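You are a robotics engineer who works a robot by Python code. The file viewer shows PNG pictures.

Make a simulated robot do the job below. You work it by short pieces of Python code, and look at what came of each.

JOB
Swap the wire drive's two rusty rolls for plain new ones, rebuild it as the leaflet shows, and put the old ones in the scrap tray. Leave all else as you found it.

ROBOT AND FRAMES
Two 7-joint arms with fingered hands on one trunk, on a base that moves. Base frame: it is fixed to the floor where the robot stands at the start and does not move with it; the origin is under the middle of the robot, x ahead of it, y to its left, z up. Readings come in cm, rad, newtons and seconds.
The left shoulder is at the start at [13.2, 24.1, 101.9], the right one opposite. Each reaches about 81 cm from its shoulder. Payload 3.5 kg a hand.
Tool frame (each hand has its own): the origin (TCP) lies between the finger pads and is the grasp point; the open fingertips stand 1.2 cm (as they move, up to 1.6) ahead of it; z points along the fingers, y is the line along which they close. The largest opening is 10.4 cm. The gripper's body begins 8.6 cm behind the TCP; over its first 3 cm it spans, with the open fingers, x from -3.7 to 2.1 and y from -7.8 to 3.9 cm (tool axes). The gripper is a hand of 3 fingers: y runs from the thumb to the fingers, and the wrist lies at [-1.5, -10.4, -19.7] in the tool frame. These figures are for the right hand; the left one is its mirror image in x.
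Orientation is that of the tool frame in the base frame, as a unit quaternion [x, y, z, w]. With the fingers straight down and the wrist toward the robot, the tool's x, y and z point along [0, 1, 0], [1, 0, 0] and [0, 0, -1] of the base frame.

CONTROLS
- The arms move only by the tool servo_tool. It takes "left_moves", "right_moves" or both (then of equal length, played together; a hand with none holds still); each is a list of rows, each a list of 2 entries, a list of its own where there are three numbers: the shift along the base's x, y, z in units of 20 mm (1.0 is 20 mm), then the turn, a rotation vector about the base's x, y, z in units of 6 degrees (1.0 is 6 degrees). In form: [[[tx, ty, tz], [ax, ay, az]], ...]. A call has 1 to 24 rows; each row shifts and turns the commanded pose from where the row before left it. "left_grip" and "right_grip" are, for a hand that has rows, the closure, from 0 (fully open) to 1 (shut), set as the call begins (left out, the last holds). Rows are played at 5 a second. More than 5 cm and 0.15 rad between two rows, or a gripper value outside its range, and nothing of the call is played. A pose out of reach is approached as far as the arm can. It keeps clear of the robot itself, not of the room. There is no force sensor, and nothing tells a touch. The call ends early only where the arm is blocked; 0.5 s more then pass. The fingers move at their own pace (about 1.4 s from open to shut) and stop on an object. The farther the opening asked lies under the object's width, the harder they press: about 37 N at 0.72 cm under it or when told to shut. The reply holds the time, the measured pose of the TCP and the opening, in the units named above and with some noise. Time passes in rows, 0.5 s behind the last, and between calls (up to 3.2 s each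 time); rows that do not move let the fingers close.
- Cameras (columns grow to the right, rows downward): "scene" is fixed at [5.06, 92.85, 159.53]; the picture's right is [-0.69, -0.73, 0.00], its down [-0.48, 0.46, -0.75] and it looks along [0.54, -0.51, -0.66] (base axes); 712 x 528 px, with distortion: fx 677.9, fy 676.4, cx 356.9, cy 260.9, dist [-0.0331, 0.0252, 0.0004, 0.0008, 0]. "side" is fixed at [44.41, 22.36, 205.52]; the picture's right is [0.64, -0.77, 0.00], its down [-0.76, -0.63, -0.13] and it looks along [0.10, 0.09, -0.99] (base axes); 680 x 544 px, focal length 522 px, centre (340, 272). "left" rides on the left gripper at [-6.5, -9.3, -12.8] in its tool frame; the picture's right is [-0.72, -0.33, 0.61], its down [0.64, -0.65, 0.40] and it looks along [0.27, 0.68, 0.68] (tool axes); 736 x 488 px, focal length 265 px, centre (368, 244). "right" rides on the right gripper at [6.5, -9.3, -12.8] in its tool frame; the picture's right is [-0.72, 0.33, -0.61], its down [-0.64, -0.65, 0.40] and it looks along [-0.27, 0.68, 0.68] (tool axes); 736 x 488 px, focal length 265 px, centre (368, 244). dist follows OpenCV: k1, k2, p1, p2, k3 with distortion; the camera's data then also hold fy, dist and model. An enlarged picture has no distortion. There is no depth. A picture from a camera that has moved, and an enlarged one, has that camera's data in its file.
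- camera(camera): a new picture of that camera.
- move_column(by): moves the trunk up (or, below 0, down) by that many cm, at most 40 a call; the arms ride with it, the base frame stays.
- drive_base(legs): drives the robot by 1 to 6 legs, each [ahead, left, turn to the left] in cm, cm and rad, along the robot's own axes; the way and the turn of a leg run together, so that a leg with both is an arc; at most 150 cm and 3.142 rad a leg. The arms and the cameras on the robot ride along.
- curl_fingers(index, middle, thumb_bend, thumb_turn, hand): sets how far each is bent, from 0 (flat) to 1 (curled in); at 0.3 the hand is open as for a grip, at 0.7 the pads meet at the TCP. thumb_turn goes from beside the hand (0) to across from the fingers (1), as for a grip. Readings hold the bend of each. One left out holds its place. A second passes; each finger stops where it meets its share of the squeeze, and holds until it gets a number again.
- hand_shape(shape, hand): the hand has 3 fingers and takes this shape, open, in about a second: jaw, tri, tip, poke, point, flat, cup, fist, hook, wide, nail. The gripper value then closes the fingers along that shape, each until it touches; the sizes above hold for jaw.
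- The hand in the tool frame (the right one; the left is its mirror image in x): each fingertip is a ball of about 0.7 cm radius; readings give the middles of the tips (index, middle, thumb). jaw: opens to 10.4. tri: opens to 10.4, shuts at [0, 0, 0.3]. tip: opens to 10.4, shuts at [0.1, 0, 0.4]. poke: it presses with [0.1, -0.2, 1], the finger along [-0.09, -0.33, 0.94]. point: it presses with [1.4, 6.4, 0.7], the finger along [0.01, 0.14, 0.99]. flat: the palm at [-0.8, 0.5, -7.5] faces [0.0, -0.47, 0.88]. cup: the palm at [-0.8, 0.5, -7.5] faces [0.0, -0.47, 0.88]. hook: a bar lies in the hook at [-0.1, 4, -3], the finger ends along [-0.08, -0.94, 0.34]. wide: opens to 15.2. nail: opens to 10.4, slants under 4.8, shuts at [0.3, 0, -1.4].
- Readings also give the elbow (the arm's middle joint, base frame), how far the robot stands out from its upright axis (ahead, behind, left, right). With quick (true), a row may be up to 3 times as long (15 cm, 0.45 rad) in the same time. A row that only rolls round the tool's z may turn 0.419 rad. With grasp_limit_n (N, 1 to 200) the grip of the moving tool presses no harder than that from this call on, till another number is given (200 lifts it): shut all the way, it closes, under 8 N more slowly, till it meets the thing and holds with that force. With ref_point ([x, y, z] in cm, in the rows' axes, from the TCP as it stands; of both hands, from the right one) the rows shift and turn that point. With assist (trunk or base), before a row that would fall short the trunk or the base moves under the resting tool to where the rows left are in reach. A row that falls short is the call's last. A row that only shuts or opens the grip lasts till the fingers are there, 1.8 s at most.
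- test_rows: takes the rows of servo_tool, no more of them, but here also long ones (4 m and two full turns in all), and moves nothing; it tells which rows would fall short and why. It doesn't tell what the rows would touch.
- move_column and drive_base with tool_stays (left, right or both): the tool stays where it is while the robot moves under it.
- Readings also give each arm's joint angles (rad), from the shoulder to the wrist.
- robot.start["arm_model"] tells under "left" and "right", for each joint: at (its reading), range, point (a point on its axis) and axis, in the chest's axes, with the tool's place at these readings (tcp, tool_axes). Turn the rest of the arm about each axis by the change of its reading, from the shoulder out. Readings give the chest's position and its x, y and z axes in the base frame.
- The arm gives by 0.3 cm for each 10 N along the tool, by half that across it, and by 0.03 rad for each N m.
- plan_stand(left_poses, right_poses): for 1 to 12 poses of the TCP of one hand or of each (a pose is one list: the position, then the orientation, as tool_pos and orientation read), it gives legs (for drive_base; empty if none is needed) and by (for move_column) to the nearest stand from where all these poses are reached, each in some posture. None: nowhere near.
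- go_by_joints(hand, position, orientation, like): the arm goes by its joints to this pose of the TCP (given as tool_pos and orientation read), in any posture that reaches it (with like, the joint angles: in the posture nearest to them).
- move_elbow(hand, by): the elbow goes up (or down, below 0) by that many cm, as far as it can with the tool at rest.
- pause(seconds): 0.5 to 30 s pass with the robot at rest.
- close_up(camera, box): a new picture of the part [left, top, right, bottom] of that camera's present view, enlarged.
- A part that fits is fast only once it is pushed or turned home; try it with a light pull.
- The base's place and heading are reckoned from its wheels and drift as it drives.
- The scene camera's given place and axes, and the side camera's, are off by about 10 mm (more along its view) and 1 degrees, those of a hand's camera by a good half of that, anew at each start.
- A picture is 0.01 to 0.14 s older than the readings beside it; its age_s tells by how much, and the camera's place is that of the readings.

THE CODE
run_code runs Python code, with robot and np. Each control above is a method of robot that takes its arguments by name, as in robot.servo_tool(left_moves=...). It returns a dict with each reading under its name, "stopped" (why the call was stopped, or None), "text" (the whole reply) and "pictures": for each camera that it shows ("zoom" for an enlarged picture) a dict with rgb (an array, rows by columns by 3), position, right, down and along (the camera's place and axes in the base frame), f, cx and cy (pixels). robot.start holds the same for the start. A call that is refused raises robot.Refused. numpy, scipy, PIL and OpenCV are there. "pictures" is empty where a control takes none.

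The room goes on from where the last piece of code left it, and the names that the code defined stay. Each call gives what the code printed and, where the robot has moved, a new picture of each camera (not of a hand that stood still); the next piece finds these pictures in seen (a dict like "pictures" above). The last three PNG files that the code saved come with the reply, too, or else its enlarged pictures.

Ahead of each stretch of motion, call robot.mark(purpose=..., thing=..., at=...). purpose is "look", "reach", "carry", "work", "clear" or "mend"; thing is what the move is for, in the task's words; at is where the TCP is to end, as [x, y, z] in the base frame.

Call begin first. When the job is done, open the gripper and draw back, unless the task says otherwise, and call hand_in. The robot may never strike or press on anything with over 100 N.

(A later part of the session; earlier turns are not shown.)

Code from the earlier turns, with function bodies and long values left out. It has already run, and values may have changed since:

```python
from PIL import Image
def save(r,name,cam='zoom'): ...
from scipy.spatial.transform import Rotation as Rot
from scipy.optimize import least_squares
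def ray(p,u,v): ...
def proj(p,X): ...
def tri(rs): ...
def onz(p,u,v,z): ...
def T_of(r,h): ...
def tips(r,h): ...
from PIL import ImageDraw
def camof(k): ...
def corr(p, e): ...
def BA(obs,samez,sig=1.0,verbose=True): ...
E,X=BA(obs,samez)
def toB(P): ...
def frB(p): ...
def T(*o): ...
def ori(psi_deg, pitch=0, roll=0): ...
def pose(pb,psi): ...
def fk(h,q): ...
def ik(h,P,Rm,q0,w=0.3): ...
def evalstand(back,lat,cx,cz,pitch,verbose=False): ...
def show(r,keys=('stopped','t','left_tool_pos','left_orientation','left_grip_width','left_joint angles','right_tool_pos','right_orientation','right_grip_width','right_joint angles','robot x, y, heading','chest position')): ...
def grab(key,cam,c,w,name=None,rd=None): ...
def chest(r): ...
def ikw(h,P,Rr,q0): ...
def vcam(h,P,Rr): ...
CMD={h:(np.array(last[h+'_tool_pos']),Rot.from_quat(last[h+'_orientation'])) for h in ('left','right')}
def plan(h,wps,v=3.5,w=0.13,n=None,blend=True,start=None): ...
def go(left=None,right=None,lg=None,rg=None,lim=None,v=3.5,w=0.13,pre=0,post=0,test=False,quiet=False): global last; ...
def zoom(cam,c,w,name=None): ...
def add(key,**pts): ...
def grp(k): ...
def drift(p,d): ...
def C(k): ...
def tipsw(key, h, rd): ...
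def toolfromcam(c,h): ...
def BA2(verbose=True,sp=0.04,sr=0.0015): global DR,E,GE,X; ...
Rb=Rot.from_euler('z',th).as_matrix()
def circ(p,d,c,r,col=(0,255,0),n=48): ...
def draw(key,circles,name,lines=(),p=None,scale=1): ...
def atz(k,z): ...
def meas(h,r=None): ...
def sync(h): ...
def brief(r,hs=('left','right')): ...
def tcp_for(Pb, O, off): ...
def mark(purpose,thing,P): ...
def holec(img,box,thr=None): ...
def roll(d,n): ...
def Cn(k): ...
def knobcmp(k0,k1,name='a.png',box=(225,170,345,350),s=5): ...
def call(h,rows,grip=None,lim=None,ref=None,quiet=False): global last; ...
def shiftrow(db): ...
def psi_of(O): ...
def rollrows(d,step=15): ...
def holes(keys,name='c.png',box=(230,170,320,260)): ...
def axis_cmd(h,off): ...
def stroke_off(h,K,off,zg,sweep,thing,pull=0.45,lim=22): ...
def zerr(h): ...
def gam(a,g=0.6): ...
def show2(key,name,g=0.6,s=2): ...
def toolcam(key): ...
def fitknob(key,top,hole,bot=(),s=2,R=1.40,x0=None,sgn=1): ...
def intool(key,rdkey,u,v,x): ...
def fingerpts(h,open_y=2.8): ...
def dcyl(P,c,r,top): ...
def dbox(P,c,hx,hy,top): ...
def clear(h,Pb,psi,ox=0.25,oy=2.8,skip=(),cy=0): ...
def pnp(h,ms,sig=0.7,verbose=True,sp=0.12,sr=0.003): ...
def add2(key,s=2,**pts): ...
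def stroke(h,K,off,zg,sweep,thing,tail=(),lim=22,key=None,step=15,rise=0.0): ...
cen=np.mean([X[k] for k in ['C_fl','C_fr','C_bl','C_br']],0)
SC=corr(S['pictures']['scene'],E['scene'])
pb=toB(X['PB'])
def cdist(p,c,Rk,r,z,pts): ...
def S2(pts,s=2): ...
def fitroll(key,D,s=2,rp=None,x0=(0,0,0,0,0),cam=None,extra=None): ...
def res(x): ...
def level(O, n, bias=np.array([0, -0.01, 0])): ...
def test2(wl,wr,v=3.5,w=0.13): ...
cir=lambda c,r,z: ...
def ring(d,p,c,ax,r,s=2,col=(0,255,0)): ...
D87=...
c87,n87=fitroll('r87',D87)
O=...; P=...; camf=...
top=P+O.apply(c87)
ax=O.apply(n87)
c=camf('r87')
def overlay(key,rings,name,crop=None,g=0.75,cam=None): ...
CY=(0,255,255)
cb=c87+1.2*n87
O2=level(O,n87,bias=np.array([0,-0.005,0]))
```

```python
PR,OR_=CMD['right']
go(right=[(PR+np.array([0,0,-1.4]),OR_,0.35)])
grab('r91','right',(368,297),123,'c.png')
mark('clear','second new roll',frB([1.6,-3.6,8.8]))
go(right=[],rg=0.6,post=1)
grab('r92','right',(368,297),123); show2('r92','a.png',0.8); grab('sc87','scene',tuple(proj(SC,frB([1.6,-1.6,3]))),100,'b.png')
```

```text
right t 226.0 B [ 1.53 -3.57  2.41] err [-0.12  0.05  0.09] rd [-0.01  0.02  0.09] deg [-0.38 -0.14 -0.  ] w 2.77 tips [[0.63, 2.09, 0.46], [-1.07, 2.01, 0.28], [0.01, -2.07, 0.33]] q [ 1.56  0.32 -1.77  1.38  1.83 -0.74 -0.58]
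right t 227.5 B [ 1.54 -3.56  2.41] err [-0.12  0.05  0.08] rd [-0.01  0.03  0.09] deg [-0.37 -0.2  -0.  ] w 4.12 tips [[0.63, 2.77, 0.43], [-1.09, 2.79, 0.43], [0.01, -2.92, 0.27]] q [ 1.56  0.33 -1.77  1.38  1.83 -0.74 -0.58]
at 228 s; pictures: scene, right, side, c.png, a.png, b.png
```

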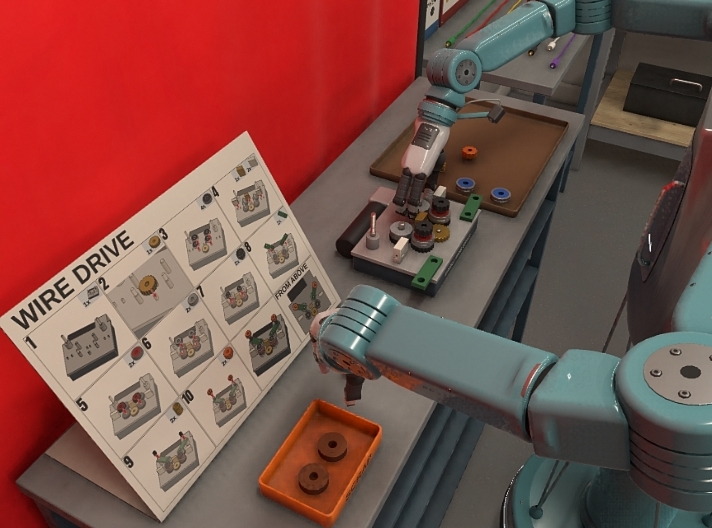

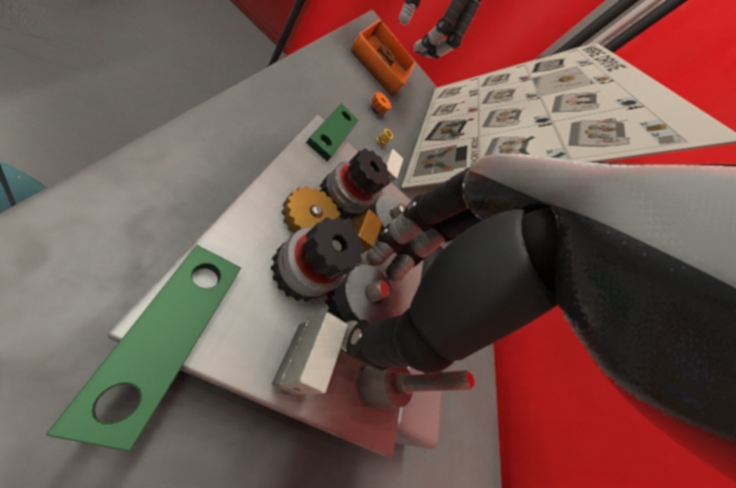

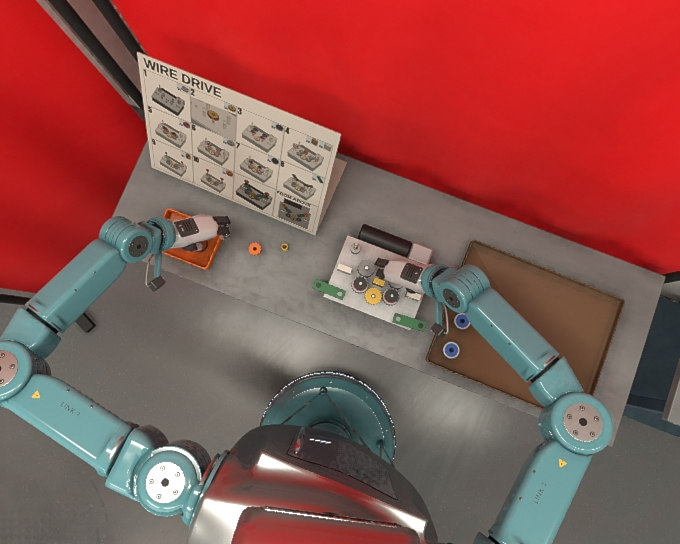

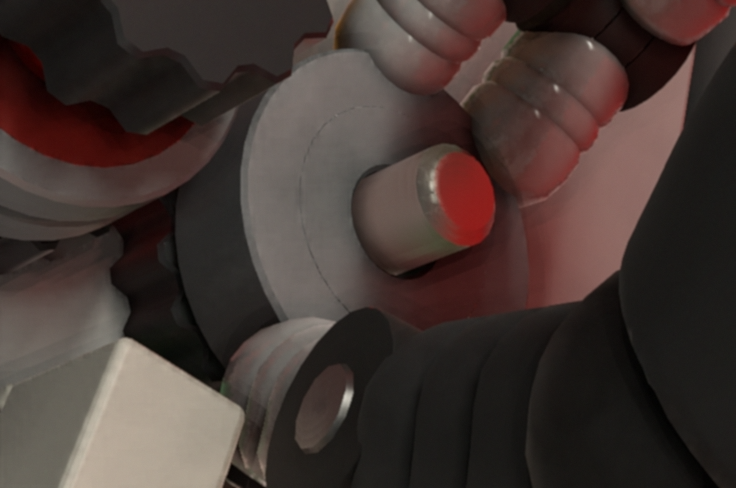

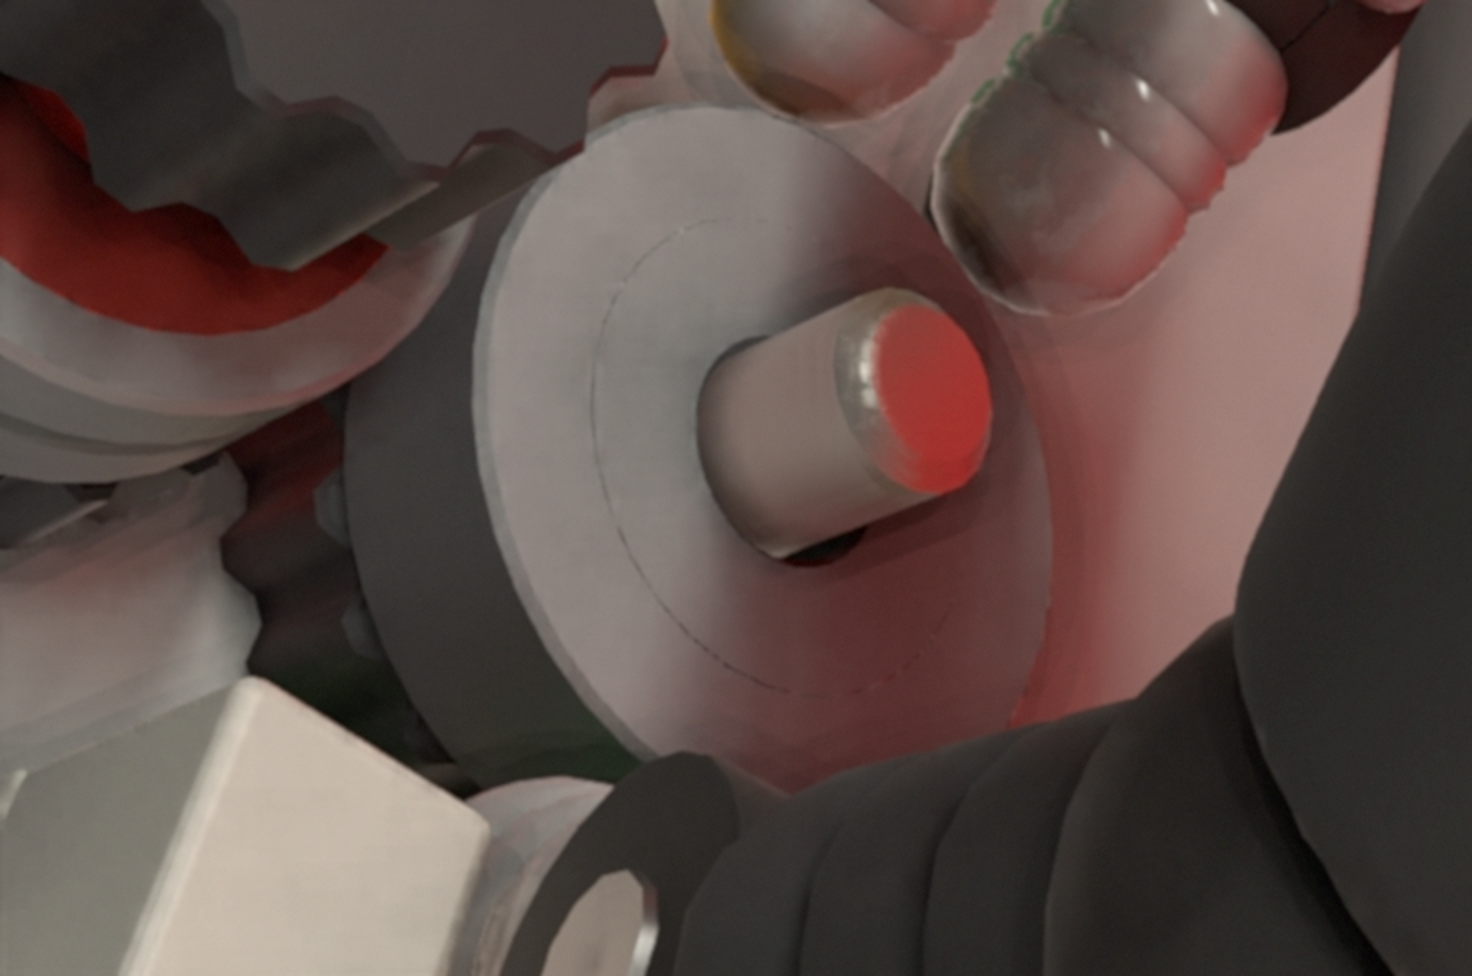

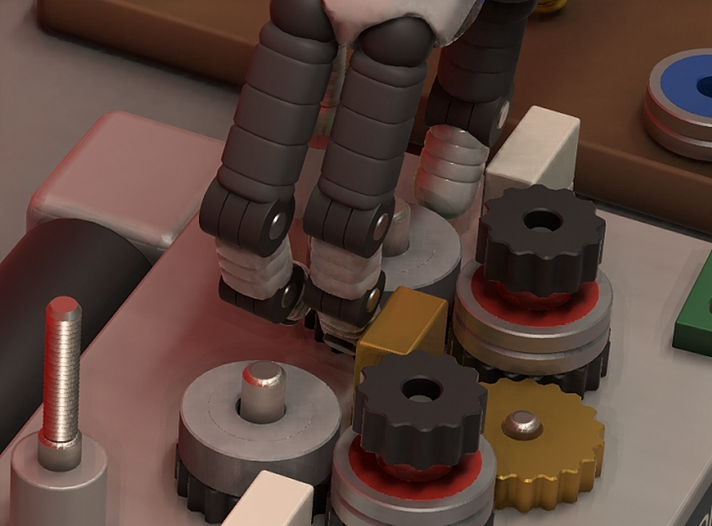

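```python
hp,hs=np.array([-6.07,-6.92]),np.array([-5.66,-11.9]); ux=(hp-hs)/np.linalg.norm(hp-hs); psiP=np.degrees(np.arctan2(-ux[0],ux[1])); print(psiP)
g=hs+0.4*ux; OP=ori(psiP)
mark('reach','right green arm',frB([g[0],g[1],0.75]))
PR,OR_=CMD['right']
wr=[(PR+np.array([0,0,2.2]),OR_,0.8),(PR+np.array([0,0,4.2]),OR_,1.6),(frB([-1.2,-6.5,7.0]),ori(55),2.5),(frB([g[0]+0.4,g[1]+0.5,5.6]),ori(psiP+5),2.5),(frB([g[0],g[1],2.7]),OP,1.3)]
go(right=wr,w=0.14)
grab('r93','right',(320,270),260); show2('r93','a.png',0.75); grab('sc88','scene',tuple(proj(SC,frB([-2,-4,2]))),150,'b.png')
```

```text
4.7065078095339565
right t 231.2 B [ -5.64 -11.39   2.72] err [0.05 0.11 0.02] rd [-0.04  0.01 -0.04] deg [-0.01  0.49 -0.16] w 4.14 tips [[0.63, 2.77, 0.43], [-1.09, 2.79, 0.43], [0.01, -2.92, 0.27]] q [ 1.68  0.45 -1.95  2.15  0.7  -1.36  1.82]
at 231 s; pictures: scene, right, side, a.png, b.png
```

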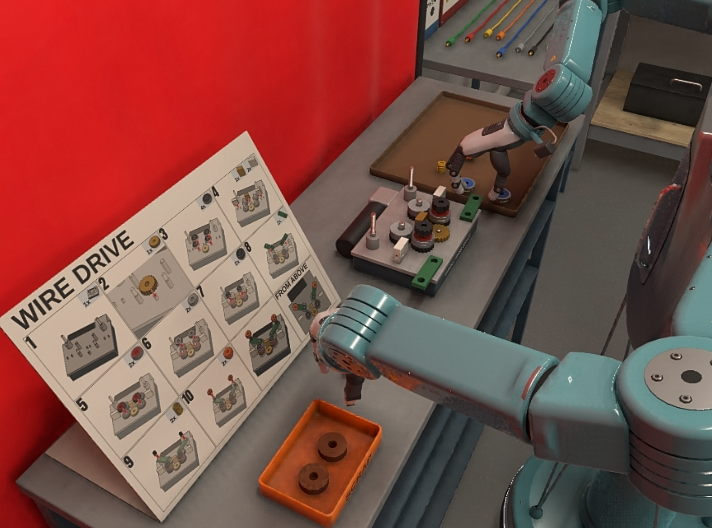

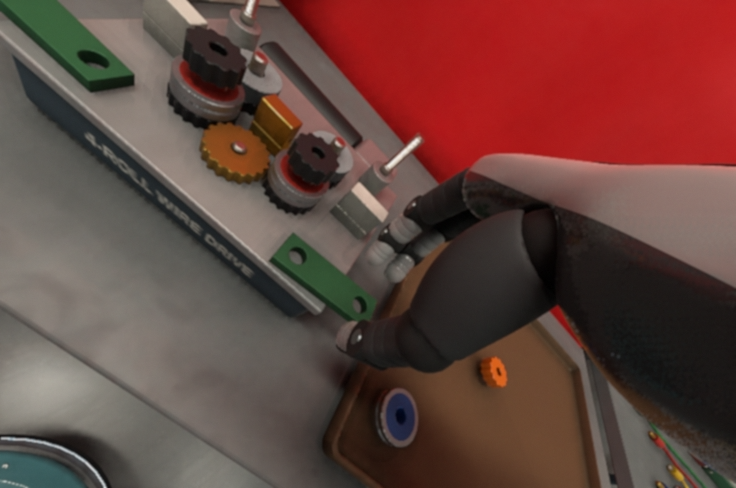

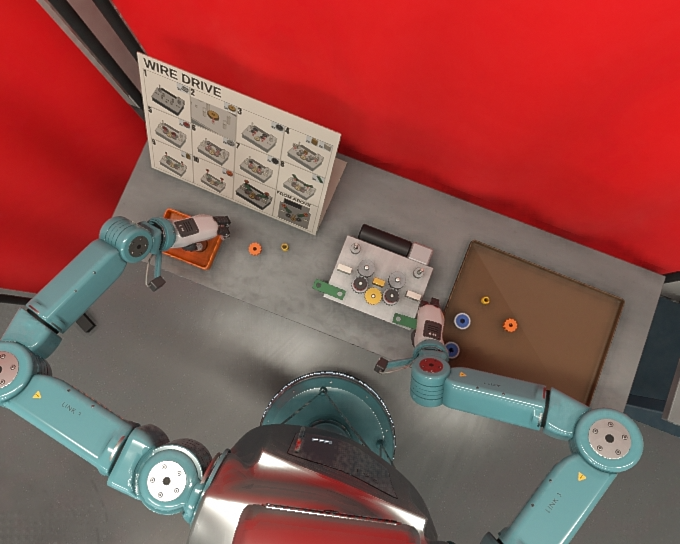

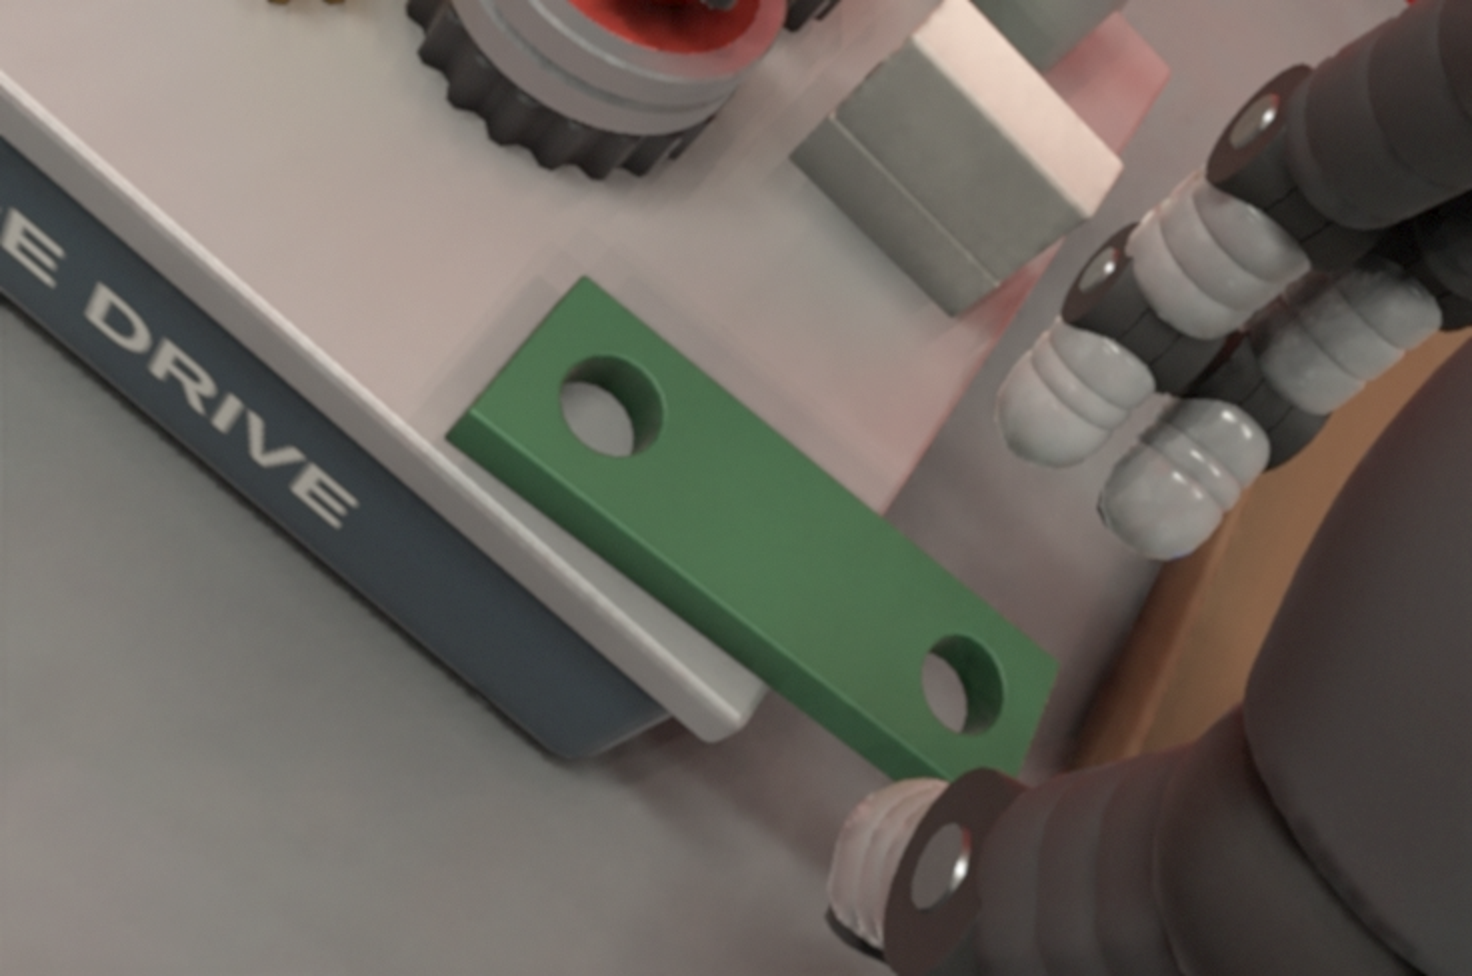

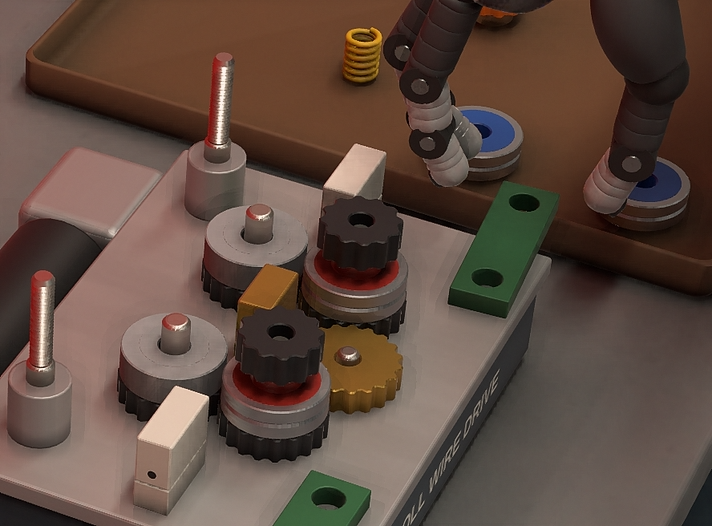

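```python
AM=dict(L=5.0,e=1.07,w=1.05,t=0.78)
def armpts(m=AM):
    L,e,w,t=m['L'],m['e'],m['w'],m['t']
    # arm frame: x stud hole -> pin hole, y to the fingers' side (right hand), z down
    return dict(stud=(0,0,0),pin=(L,0,0),pf=(L+e,w,0),pt=(L+e,-w,0),ptb=(L+e,-w,t),sf=(-e,w,0),st=(-e,-w,0),stb=(-e,-w,t),pfb=(L+e,w,t))
def fitarm(key,D,s=2,x0=(-0.4,0,0,0,0,0),edges={},prior=None,extra=()):
    p=toolcam(key); sg=1 if camof(key)=='right' else -1; A={k:np.array(v,float)*[sg,1,1] for k,v in armpts().items()}
    def res(x):
        R=Rot.from_rotvec(x[3:]); r=[]
        for k,uv in D.items(): r+=list(proj(p,x[:3]+R.apply(A[k]))-S2(uv,s))
        for (k0,k1),pts in edges.items():
            a,b=proj(p,x[:3]+R.apply(A[k0])),proj(p,x[:3]+R.apply(A[k1])); t=(b-a)/np.linalg.norm(b-a)
            for q in pts: r.append(float(np.cross(np.r_[t,0],np.r_[S2(q,s)-a,0])[2]))
        for cam,(Pt,Ot),k,uv,wt in extra: r+=list(wt*(proj(cam,Pt+Ot.apply(x[:3]+R.apply(A[k])))-np.array(uv)))
        return np.array(r)
    so=least_squares(res,np.array(x0,float)*[sg,1,1,1,1,1]); x=so.x; R=Rot.from_rotvec(x[3:]); sd=np.sqrt(np.diag(np.linalg.inv(so.jac.T@so.jac)))*0.7
    print(key,'stud hole',x[:3].round(2),'pin hole',(x[:3]+R.apply(A['pin'])).round(2),'rot deg',np.degrees(x[3:]).round(1),'rms',np.sqrt(np.mean(so.fun**2)).round(2),'sd',sd[:3].round(2),np.degrees(sd[3:]).round(1))
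    return x[:3],R
D93=dict(pin=(611,405),stud=(962,685),pf=(585,276),pt=(471,410),sf=(1058,666),ptb=(446,437))
s93,R93=fitarm('r93',D93,x0=(-0.4,0,2,0,0,0),edges={('pt','st'):[(700,583),(900,738)],('ptb','stb'):[(700,630),(880,770)]})
# size check with the arm level
p=toolcam('r93'); Pm,Om=meas('right'); zz=s93[2]
pts={k:(lambda o,d:o+d*(zz-o[2])/d[2])(*ray(p,*S2(v))) for k,v in D93.items()}
for k,v in pts.items(): print(k,v.round(2))
```

```text
r93 stud hole [-0.4   0.1   1.84] pin hole [4.6  0.15 1.9 ] rot deg [-0.3 -0.7  0.6] rms 0.59 sd [0.01 0.02 0.03] [0.7 0.6 0.3]
pin [4.62 0.09 1.84]
stud [-0.41  0.08  1.84]
pf [5.67 1.17 1.84]
pt [ 5.68 -0.96  1.84]
sf [-1.49  1.13  1.84]
ptb [ 5.69 -1.35  1.84]
at 231 s; pictures: none, as the robot has not moved
```

```python
PR,OR_=CMD['right']; O2=OR_*Rot.from_rotvec([0,0,np.radians(0.6)])
go(right=[(PR+OR_.apply([-0.03,0.1,1.88]),O2,0.65)],rg=0.66)
grab('r94','right',(340,275),200,'c.png')
mark('work','right green arm',CMD['right'][0])
go(right=[],rg=1.0,lim=12,post=1)
grab('r95','right',(340,275),160); show2('r95','a.png',0.75); grab('sc89','scene',tuple(proj(SC,frB([-4,-8,1]))),130,'b.png')
```

```text
right t 232.2 B [ -5.7  -11.39   0.82] err [-0.11  0.13  0.  ] rd [-0.22  0.03  0.07] deg [-0.04  0.39  0.02] w 3.64 tips [[0.61, 2.37, 0.31], [-1.13, 2.49, 0.46], [-0.01, -2.42, 0.38]] q [ 1.65  0.44 -1.99  2.12  0.65 -1.34  1.85]
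right t 233.5 B [ -5.7  -11.35   0.82] err [-0.11  0.17  0.  ] rd [-0.22  0.07  0.07] deg [-0.03  0.4   0.07] w 2.14 tips [[0.53, 1.57, 0.44], [-1.09, 1.66, 0.32], [0.03, -2.12, 0.25]] q [ 1.65  0.44 -1.99  2.12  0.65 -1.34  1.85]
at 233 s; pictures: scene, right, side, c.png, a.png, b.png
```

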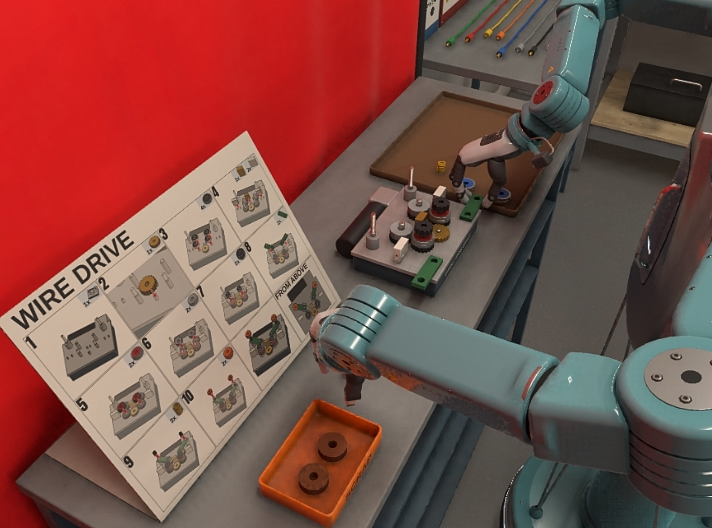

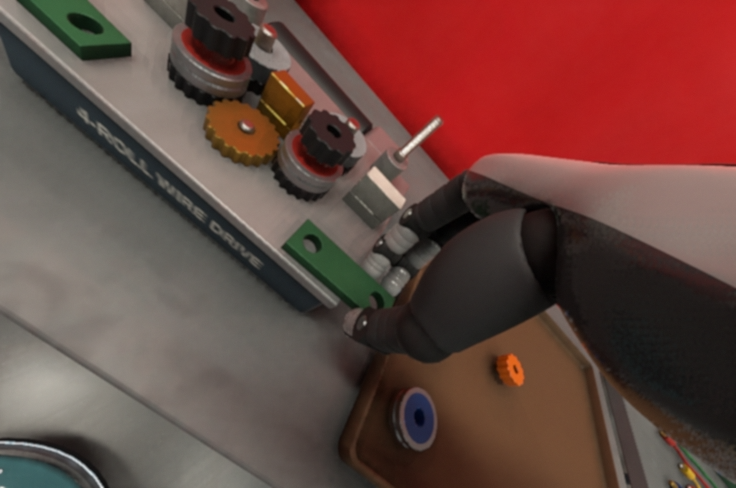

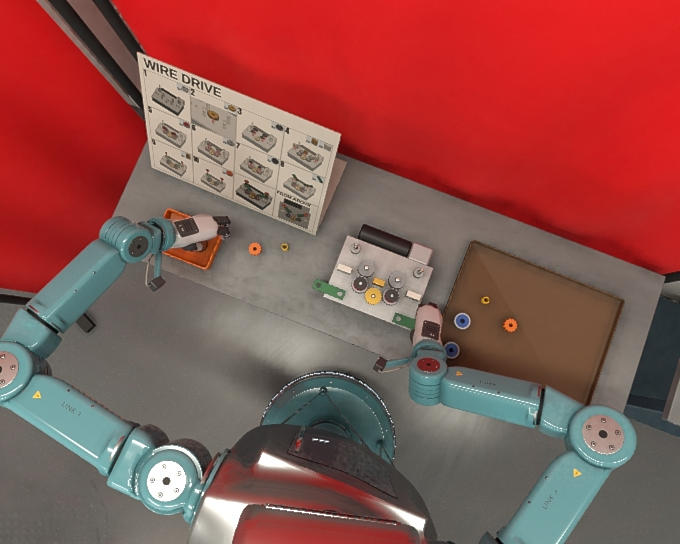

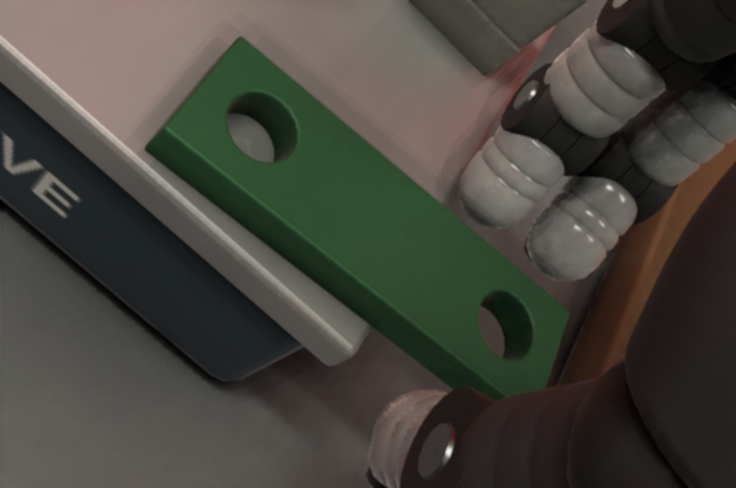

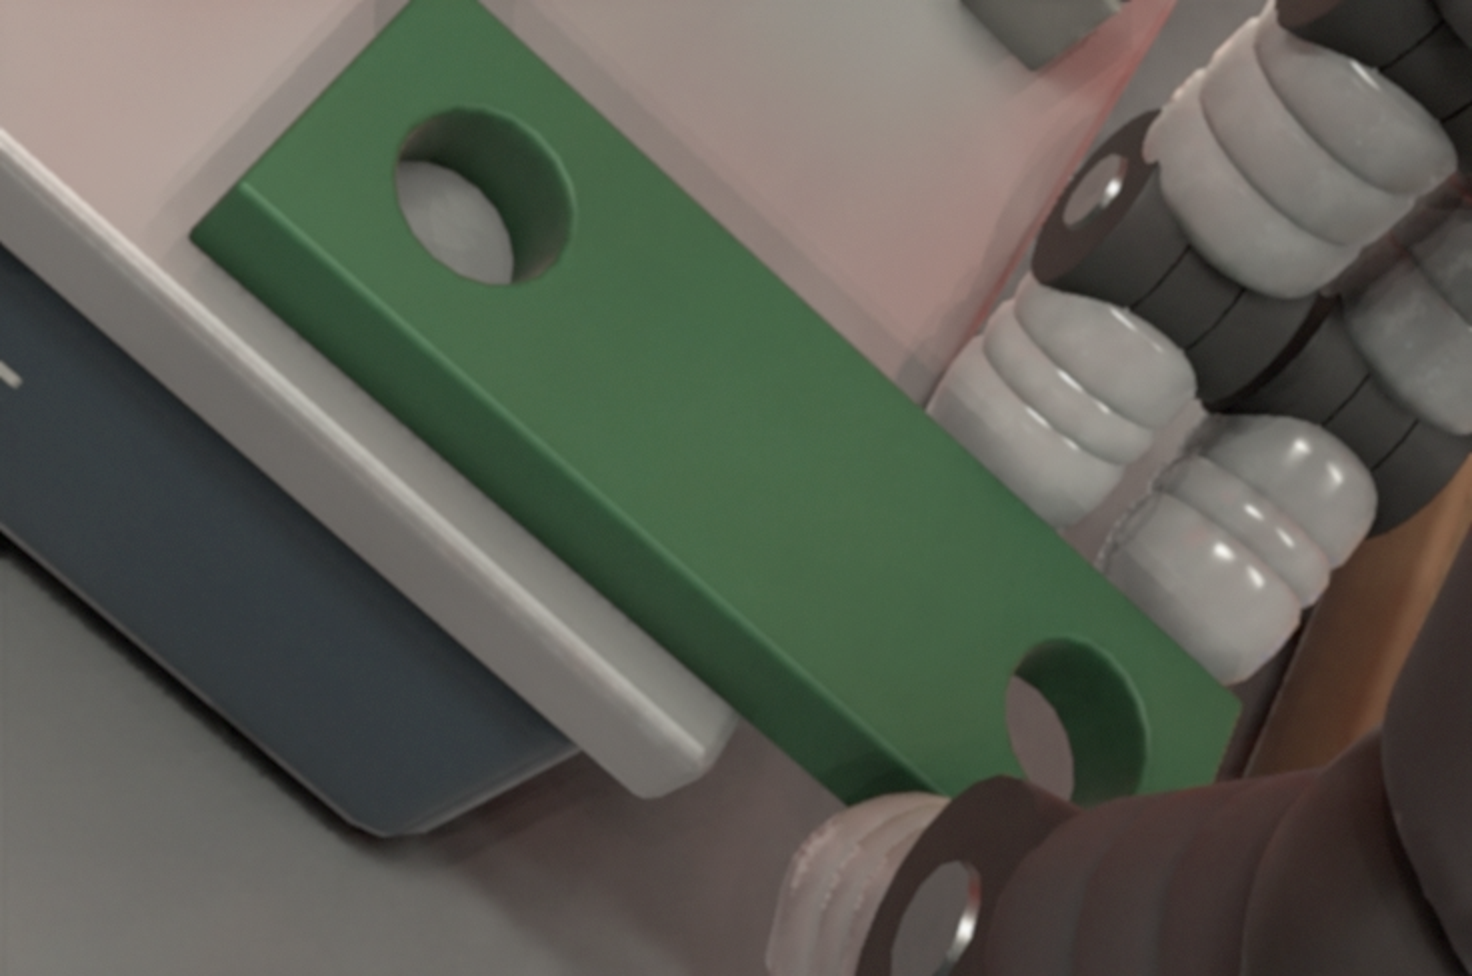

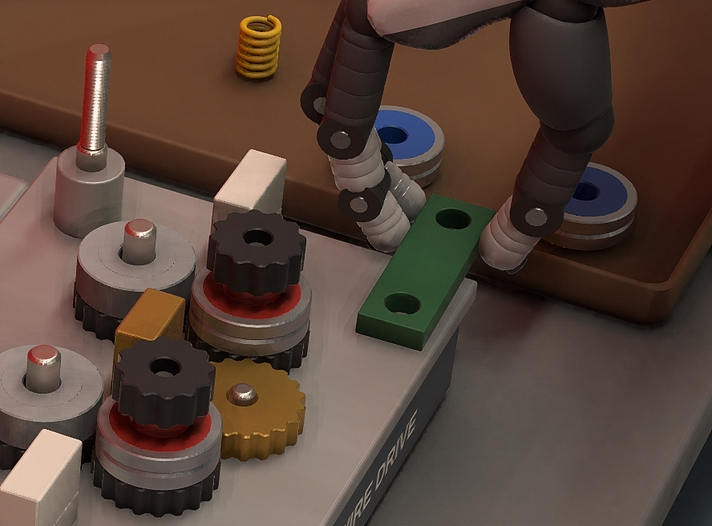

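```python
sa,sb=toB(X['SA']),toB(X['SB']); print(sa,sb)
OB2=ori(40.9)
hov=tcp_for([sb[0],sb[1],7.35],OB2,[-0.45,-0.05,0.78])
mark('carry','right green arm',tcp_for([sb[0],sb[1],2.3],OB2,[-0.45,-0.05,0.78]))
PR,OR_=CMD['right']
wr=[(PR+np.array([0,0,1.0]),OR_,0.5),(PR+np.array([0,0,4.6]),OR_,1.5),(frB([-3.8,-11,7.4]),ori(10),2.2),(frB([0.5,-9.4,8.8]),ori(26),2.3),(hov+np.array([0,0,0.6]),OB2,2.0),(hov,OB2,0.6)]
go(right=wr,pre=1)
grab('r96','right',(335,275),200); show2('r96','a.png',0.75); grab('r97','right',(260,260),300); show2('r97','b.png',0.75); grab('sc90','scene',tuple(proj(SC,frB([3,-5.5,6]))),100,'c.png')
```

```text
[4.91860578 7.37902411 6.62953295] [ 4.93212896 -7.39014723  6.6325995 ]
right t 236.4 B [ 4.58 -6.83  8.09] err [-0.09  0.19 -0.04] rd [-0.03  0.02  0.07] deg [-0.26  0.28  0.19] w 1.87 tips [[0.54, 1.44, 0.33], [-1.08, 1.41, 0.33], [-0.04, -1.83, 0.34]] q [ 1.78  0.41 -1.88  1.65  1.22 -0.76  0.72]
at 236 s; pictures: scene, right, side, a.png, b.png, c.png
```

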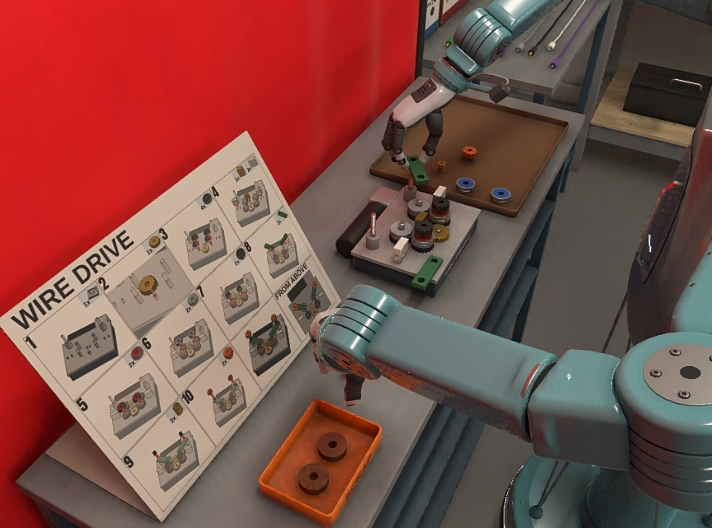

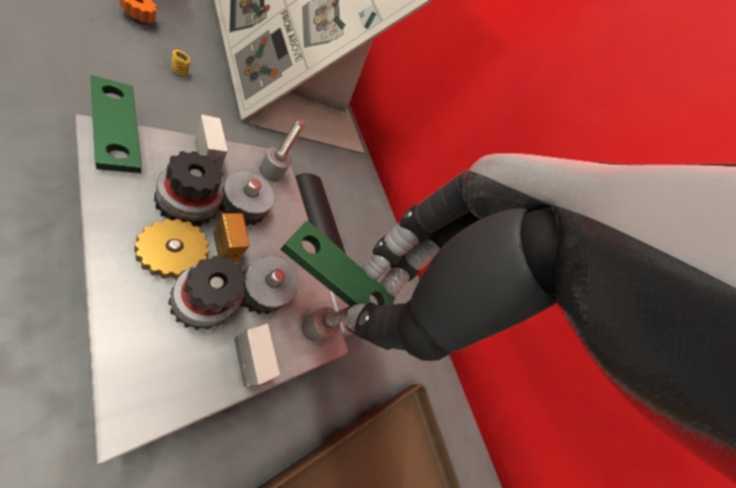

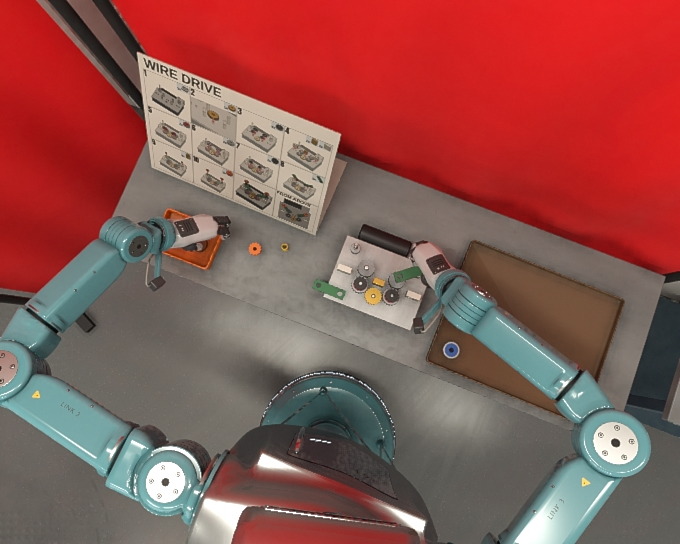

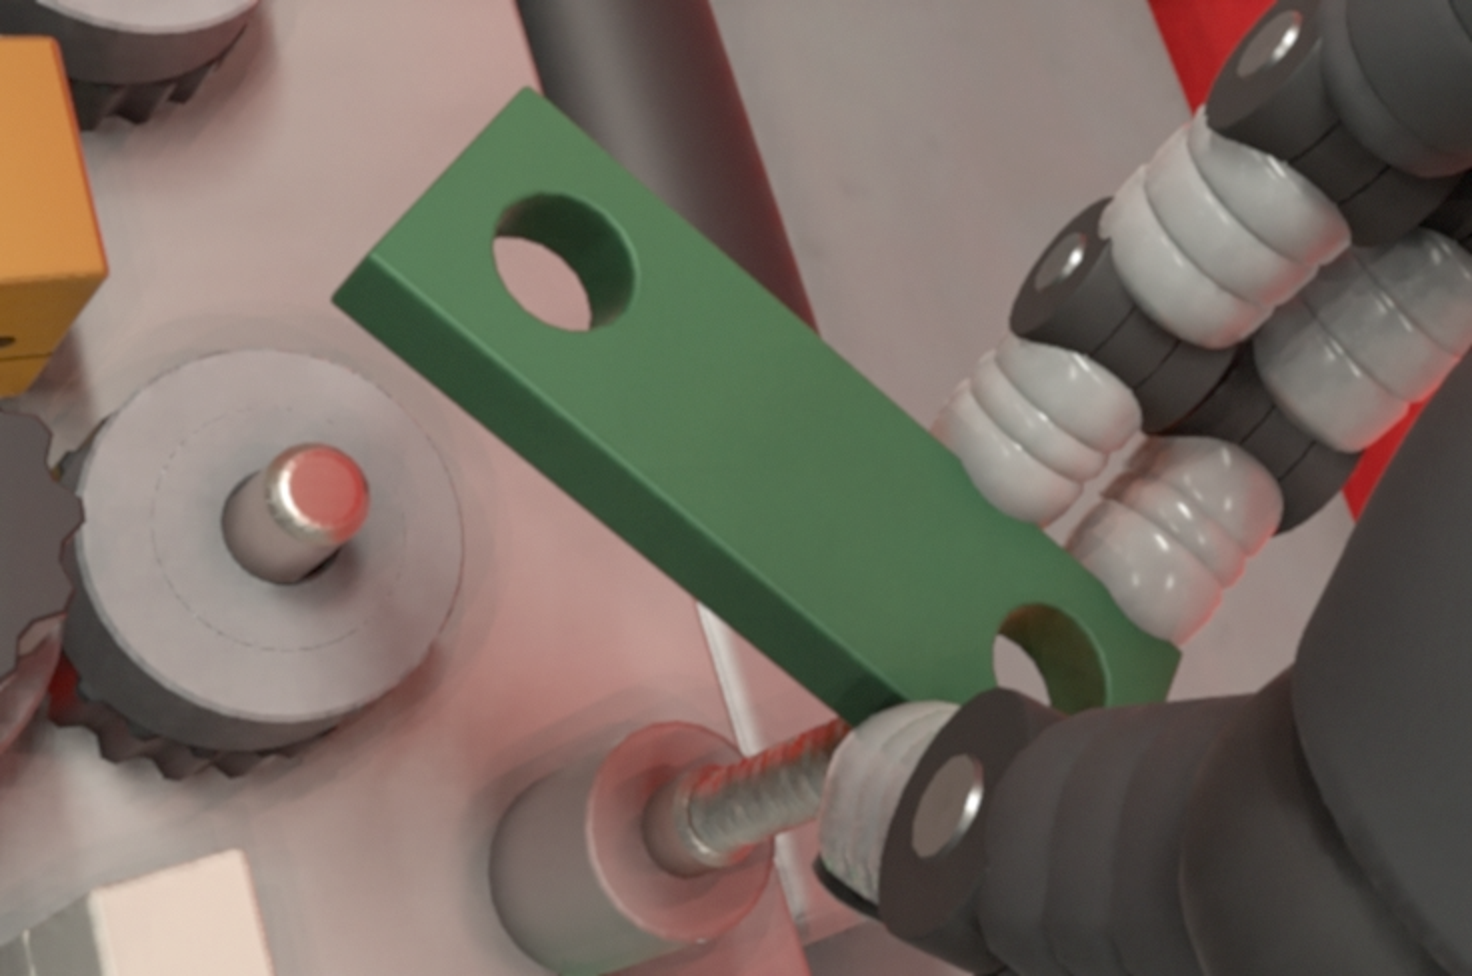

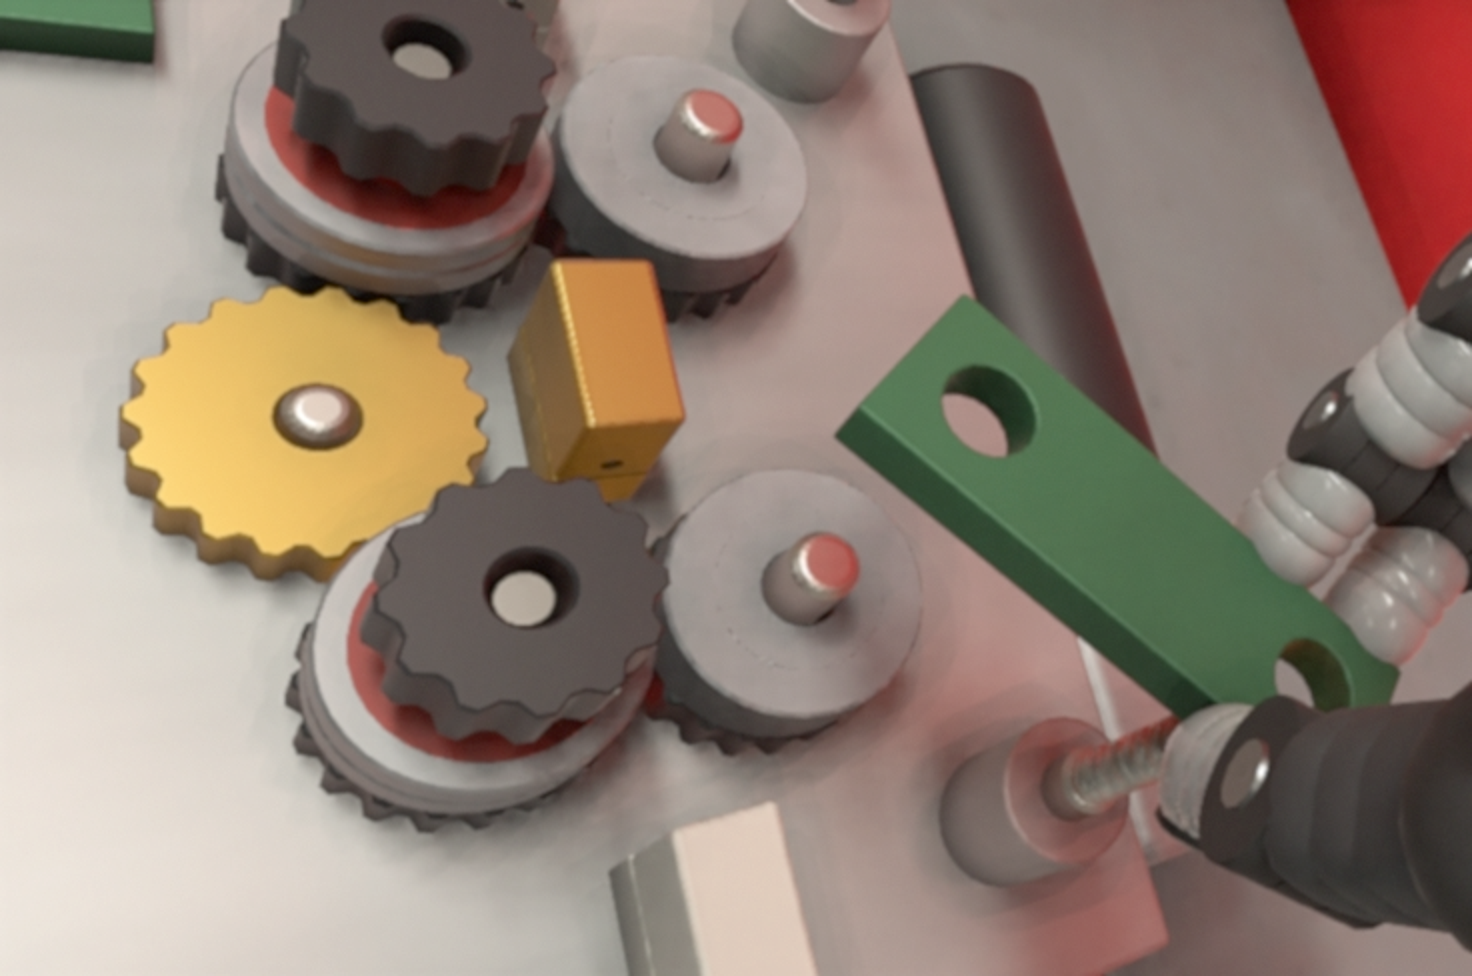

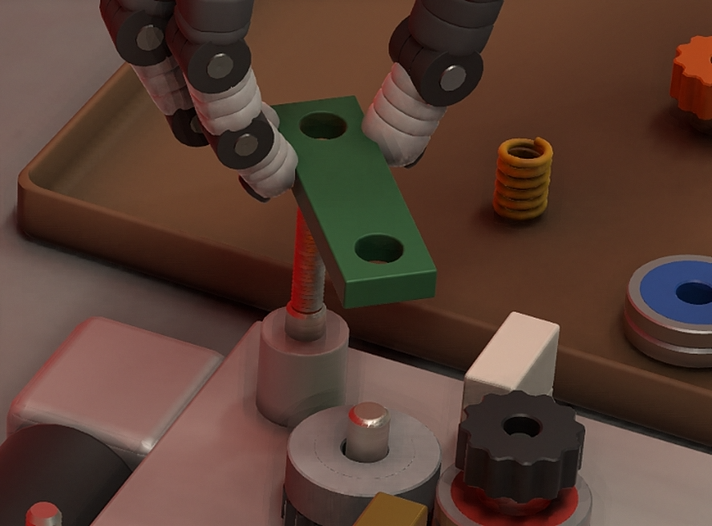

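```python
P,O,camf=pnp('right',[('r97','BB',(531,587),2),('r97','G',(320,408),2),('r97','PA',(714,114),2),('r97','BA',(426,46),2),('r96','PB',(326,489),2)],sig=0.8)
def shifted(key,pairs):
    c=dict(Cn(key)); d=np.mean([np.array(uv)-proj(c,X[k]) for k,uv in pairs],0); c['cx']+=d[0]; c['cy']+=d[1]; print('2D shift',d.round(1)); return c
cs=shifted('sc90',[('PB',(369,411.5)),('BB',(522,425))])
D96=dict(pin=(565,262),stud=(1050,663),pf=(527,86),pt=(371,255),sf=(1182,653),ptb=(332,299))
ed={('pt','st'):[(600,446),(890,687)],('ptb','stb'):[(600,517),(835,712)],('pf','sf'):[(700,235),(900,407)]}
s96,R96=fitarm('r96',D96,edges=ed)
ex=[(cs,(P,O),'stud',(323.5,125),0.7),(cs,(P,O),'pin',(379,248),0.7),(cs,(P,O),'pf',(345,281),0.5),(cs,(P,O),'pt',(437,270),0.5),(cs,(P,O),'st',(357,95),0.5)]
s96,R96=fitarm('r96',D96,edges=ed,extra=ex)
def armworld(P,O,s,R,sg=1):
    for nm,q in (('stud hole bottom',(0,0,.78)),('pin hole bottom',(5*sg,0,.78))): print(nm,toB(P+O.apply(s+R.apply(q))).round(2))
    print('normal',((O*R).apply([0,0,1])@Rb).round(3))
armworld(P,O,s96,R96); print(sb.round(2),pb.round(2))
print('stud base',toB(onz(camf('r96'),*S2((680,831)),cen[2]+2.3)).round(2))
```

```text
pnp [ 4.65 -6.91  8.22] shift [ 0.06 -0.08  0.13] [ 0.14 -0.01  0.08] sd [0.02 0.02 0.04] res [ 0.6  0.6  0.5  0.5  0.3 -0.7 -0.2 -0.7 -0.7  0.1] vs cmd [-0.03  0.11  0.09] [-0.13  0.26  0.27]
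2D shift [-0.4 -0.1]
r96 stud hole [-0.43 -0.11 -0.  ] pin hole [4.56 0.15 0.22] rot deg [-1.  -2.6  2.9] rms 0.93 sd [0.01 0.01 0.02] [0.4 0.4 0.3]
r96 stud hole [-0.42 -0.15 -0.06] pin hole [4.58 0.07 0.12] rot deg [-0.3 -2.1  2.6] rms 0.99 sd [0.   0.01 0.01] [0.3 0.2 0.1]
stud hole bottom [ 4.82 -7.34  7.5 ]
pin hole bottom [ 1.71 -3.44  7.33]
normal [ 0.023 -0.027 -0.999]
[ 4.93 -7.39  6.63] [ 1.63 -3.58  3.39]
stud base [ 4.85 -7.37  2.3 ]
at 236 s; pictures: none, as the robot has not moved
```

```python
CMD['right']=(P,O); Ot=ori(40.9)*R96.inv(); sbot=s96+R96.apply([0,0,.78])
T=lambda z: tcp_for([4.91,-7.38,z],Ot,sbot)
go(right=[(T(7.0),Ot,0.25),(T(5.9),Ot,0.3),(T(3.8),Ot,0.55)],w=0.03)
grab('r98','right',(335,275),200); show2('r98','a.png',0.75); grab('sc91','scene',tuple(proj(SC,frB([3,-5.5,4]))),80,'c.png');grab('r99','right',(280,230),300); show2('r99','b.png',0.75)
```

```text
right t 238.8 B [ 4.7  -7.16  4.42] err [-0.03 -0.19 -0.11] rd [-0.09 -0.07  0.02] deg [-0.22 -0.05 -0.48] w 1.88 tips [[0.54, 1.44, 0.33], [-1.08, 1.41, 0.33], [-0.04, -1.83, 0.34]] q [ 1.71  0.41 -1.92  1.6   1.23 -0.67  0.66]
at 239 s; pictures: scene, right, side, a.png, c.png, b.png
```

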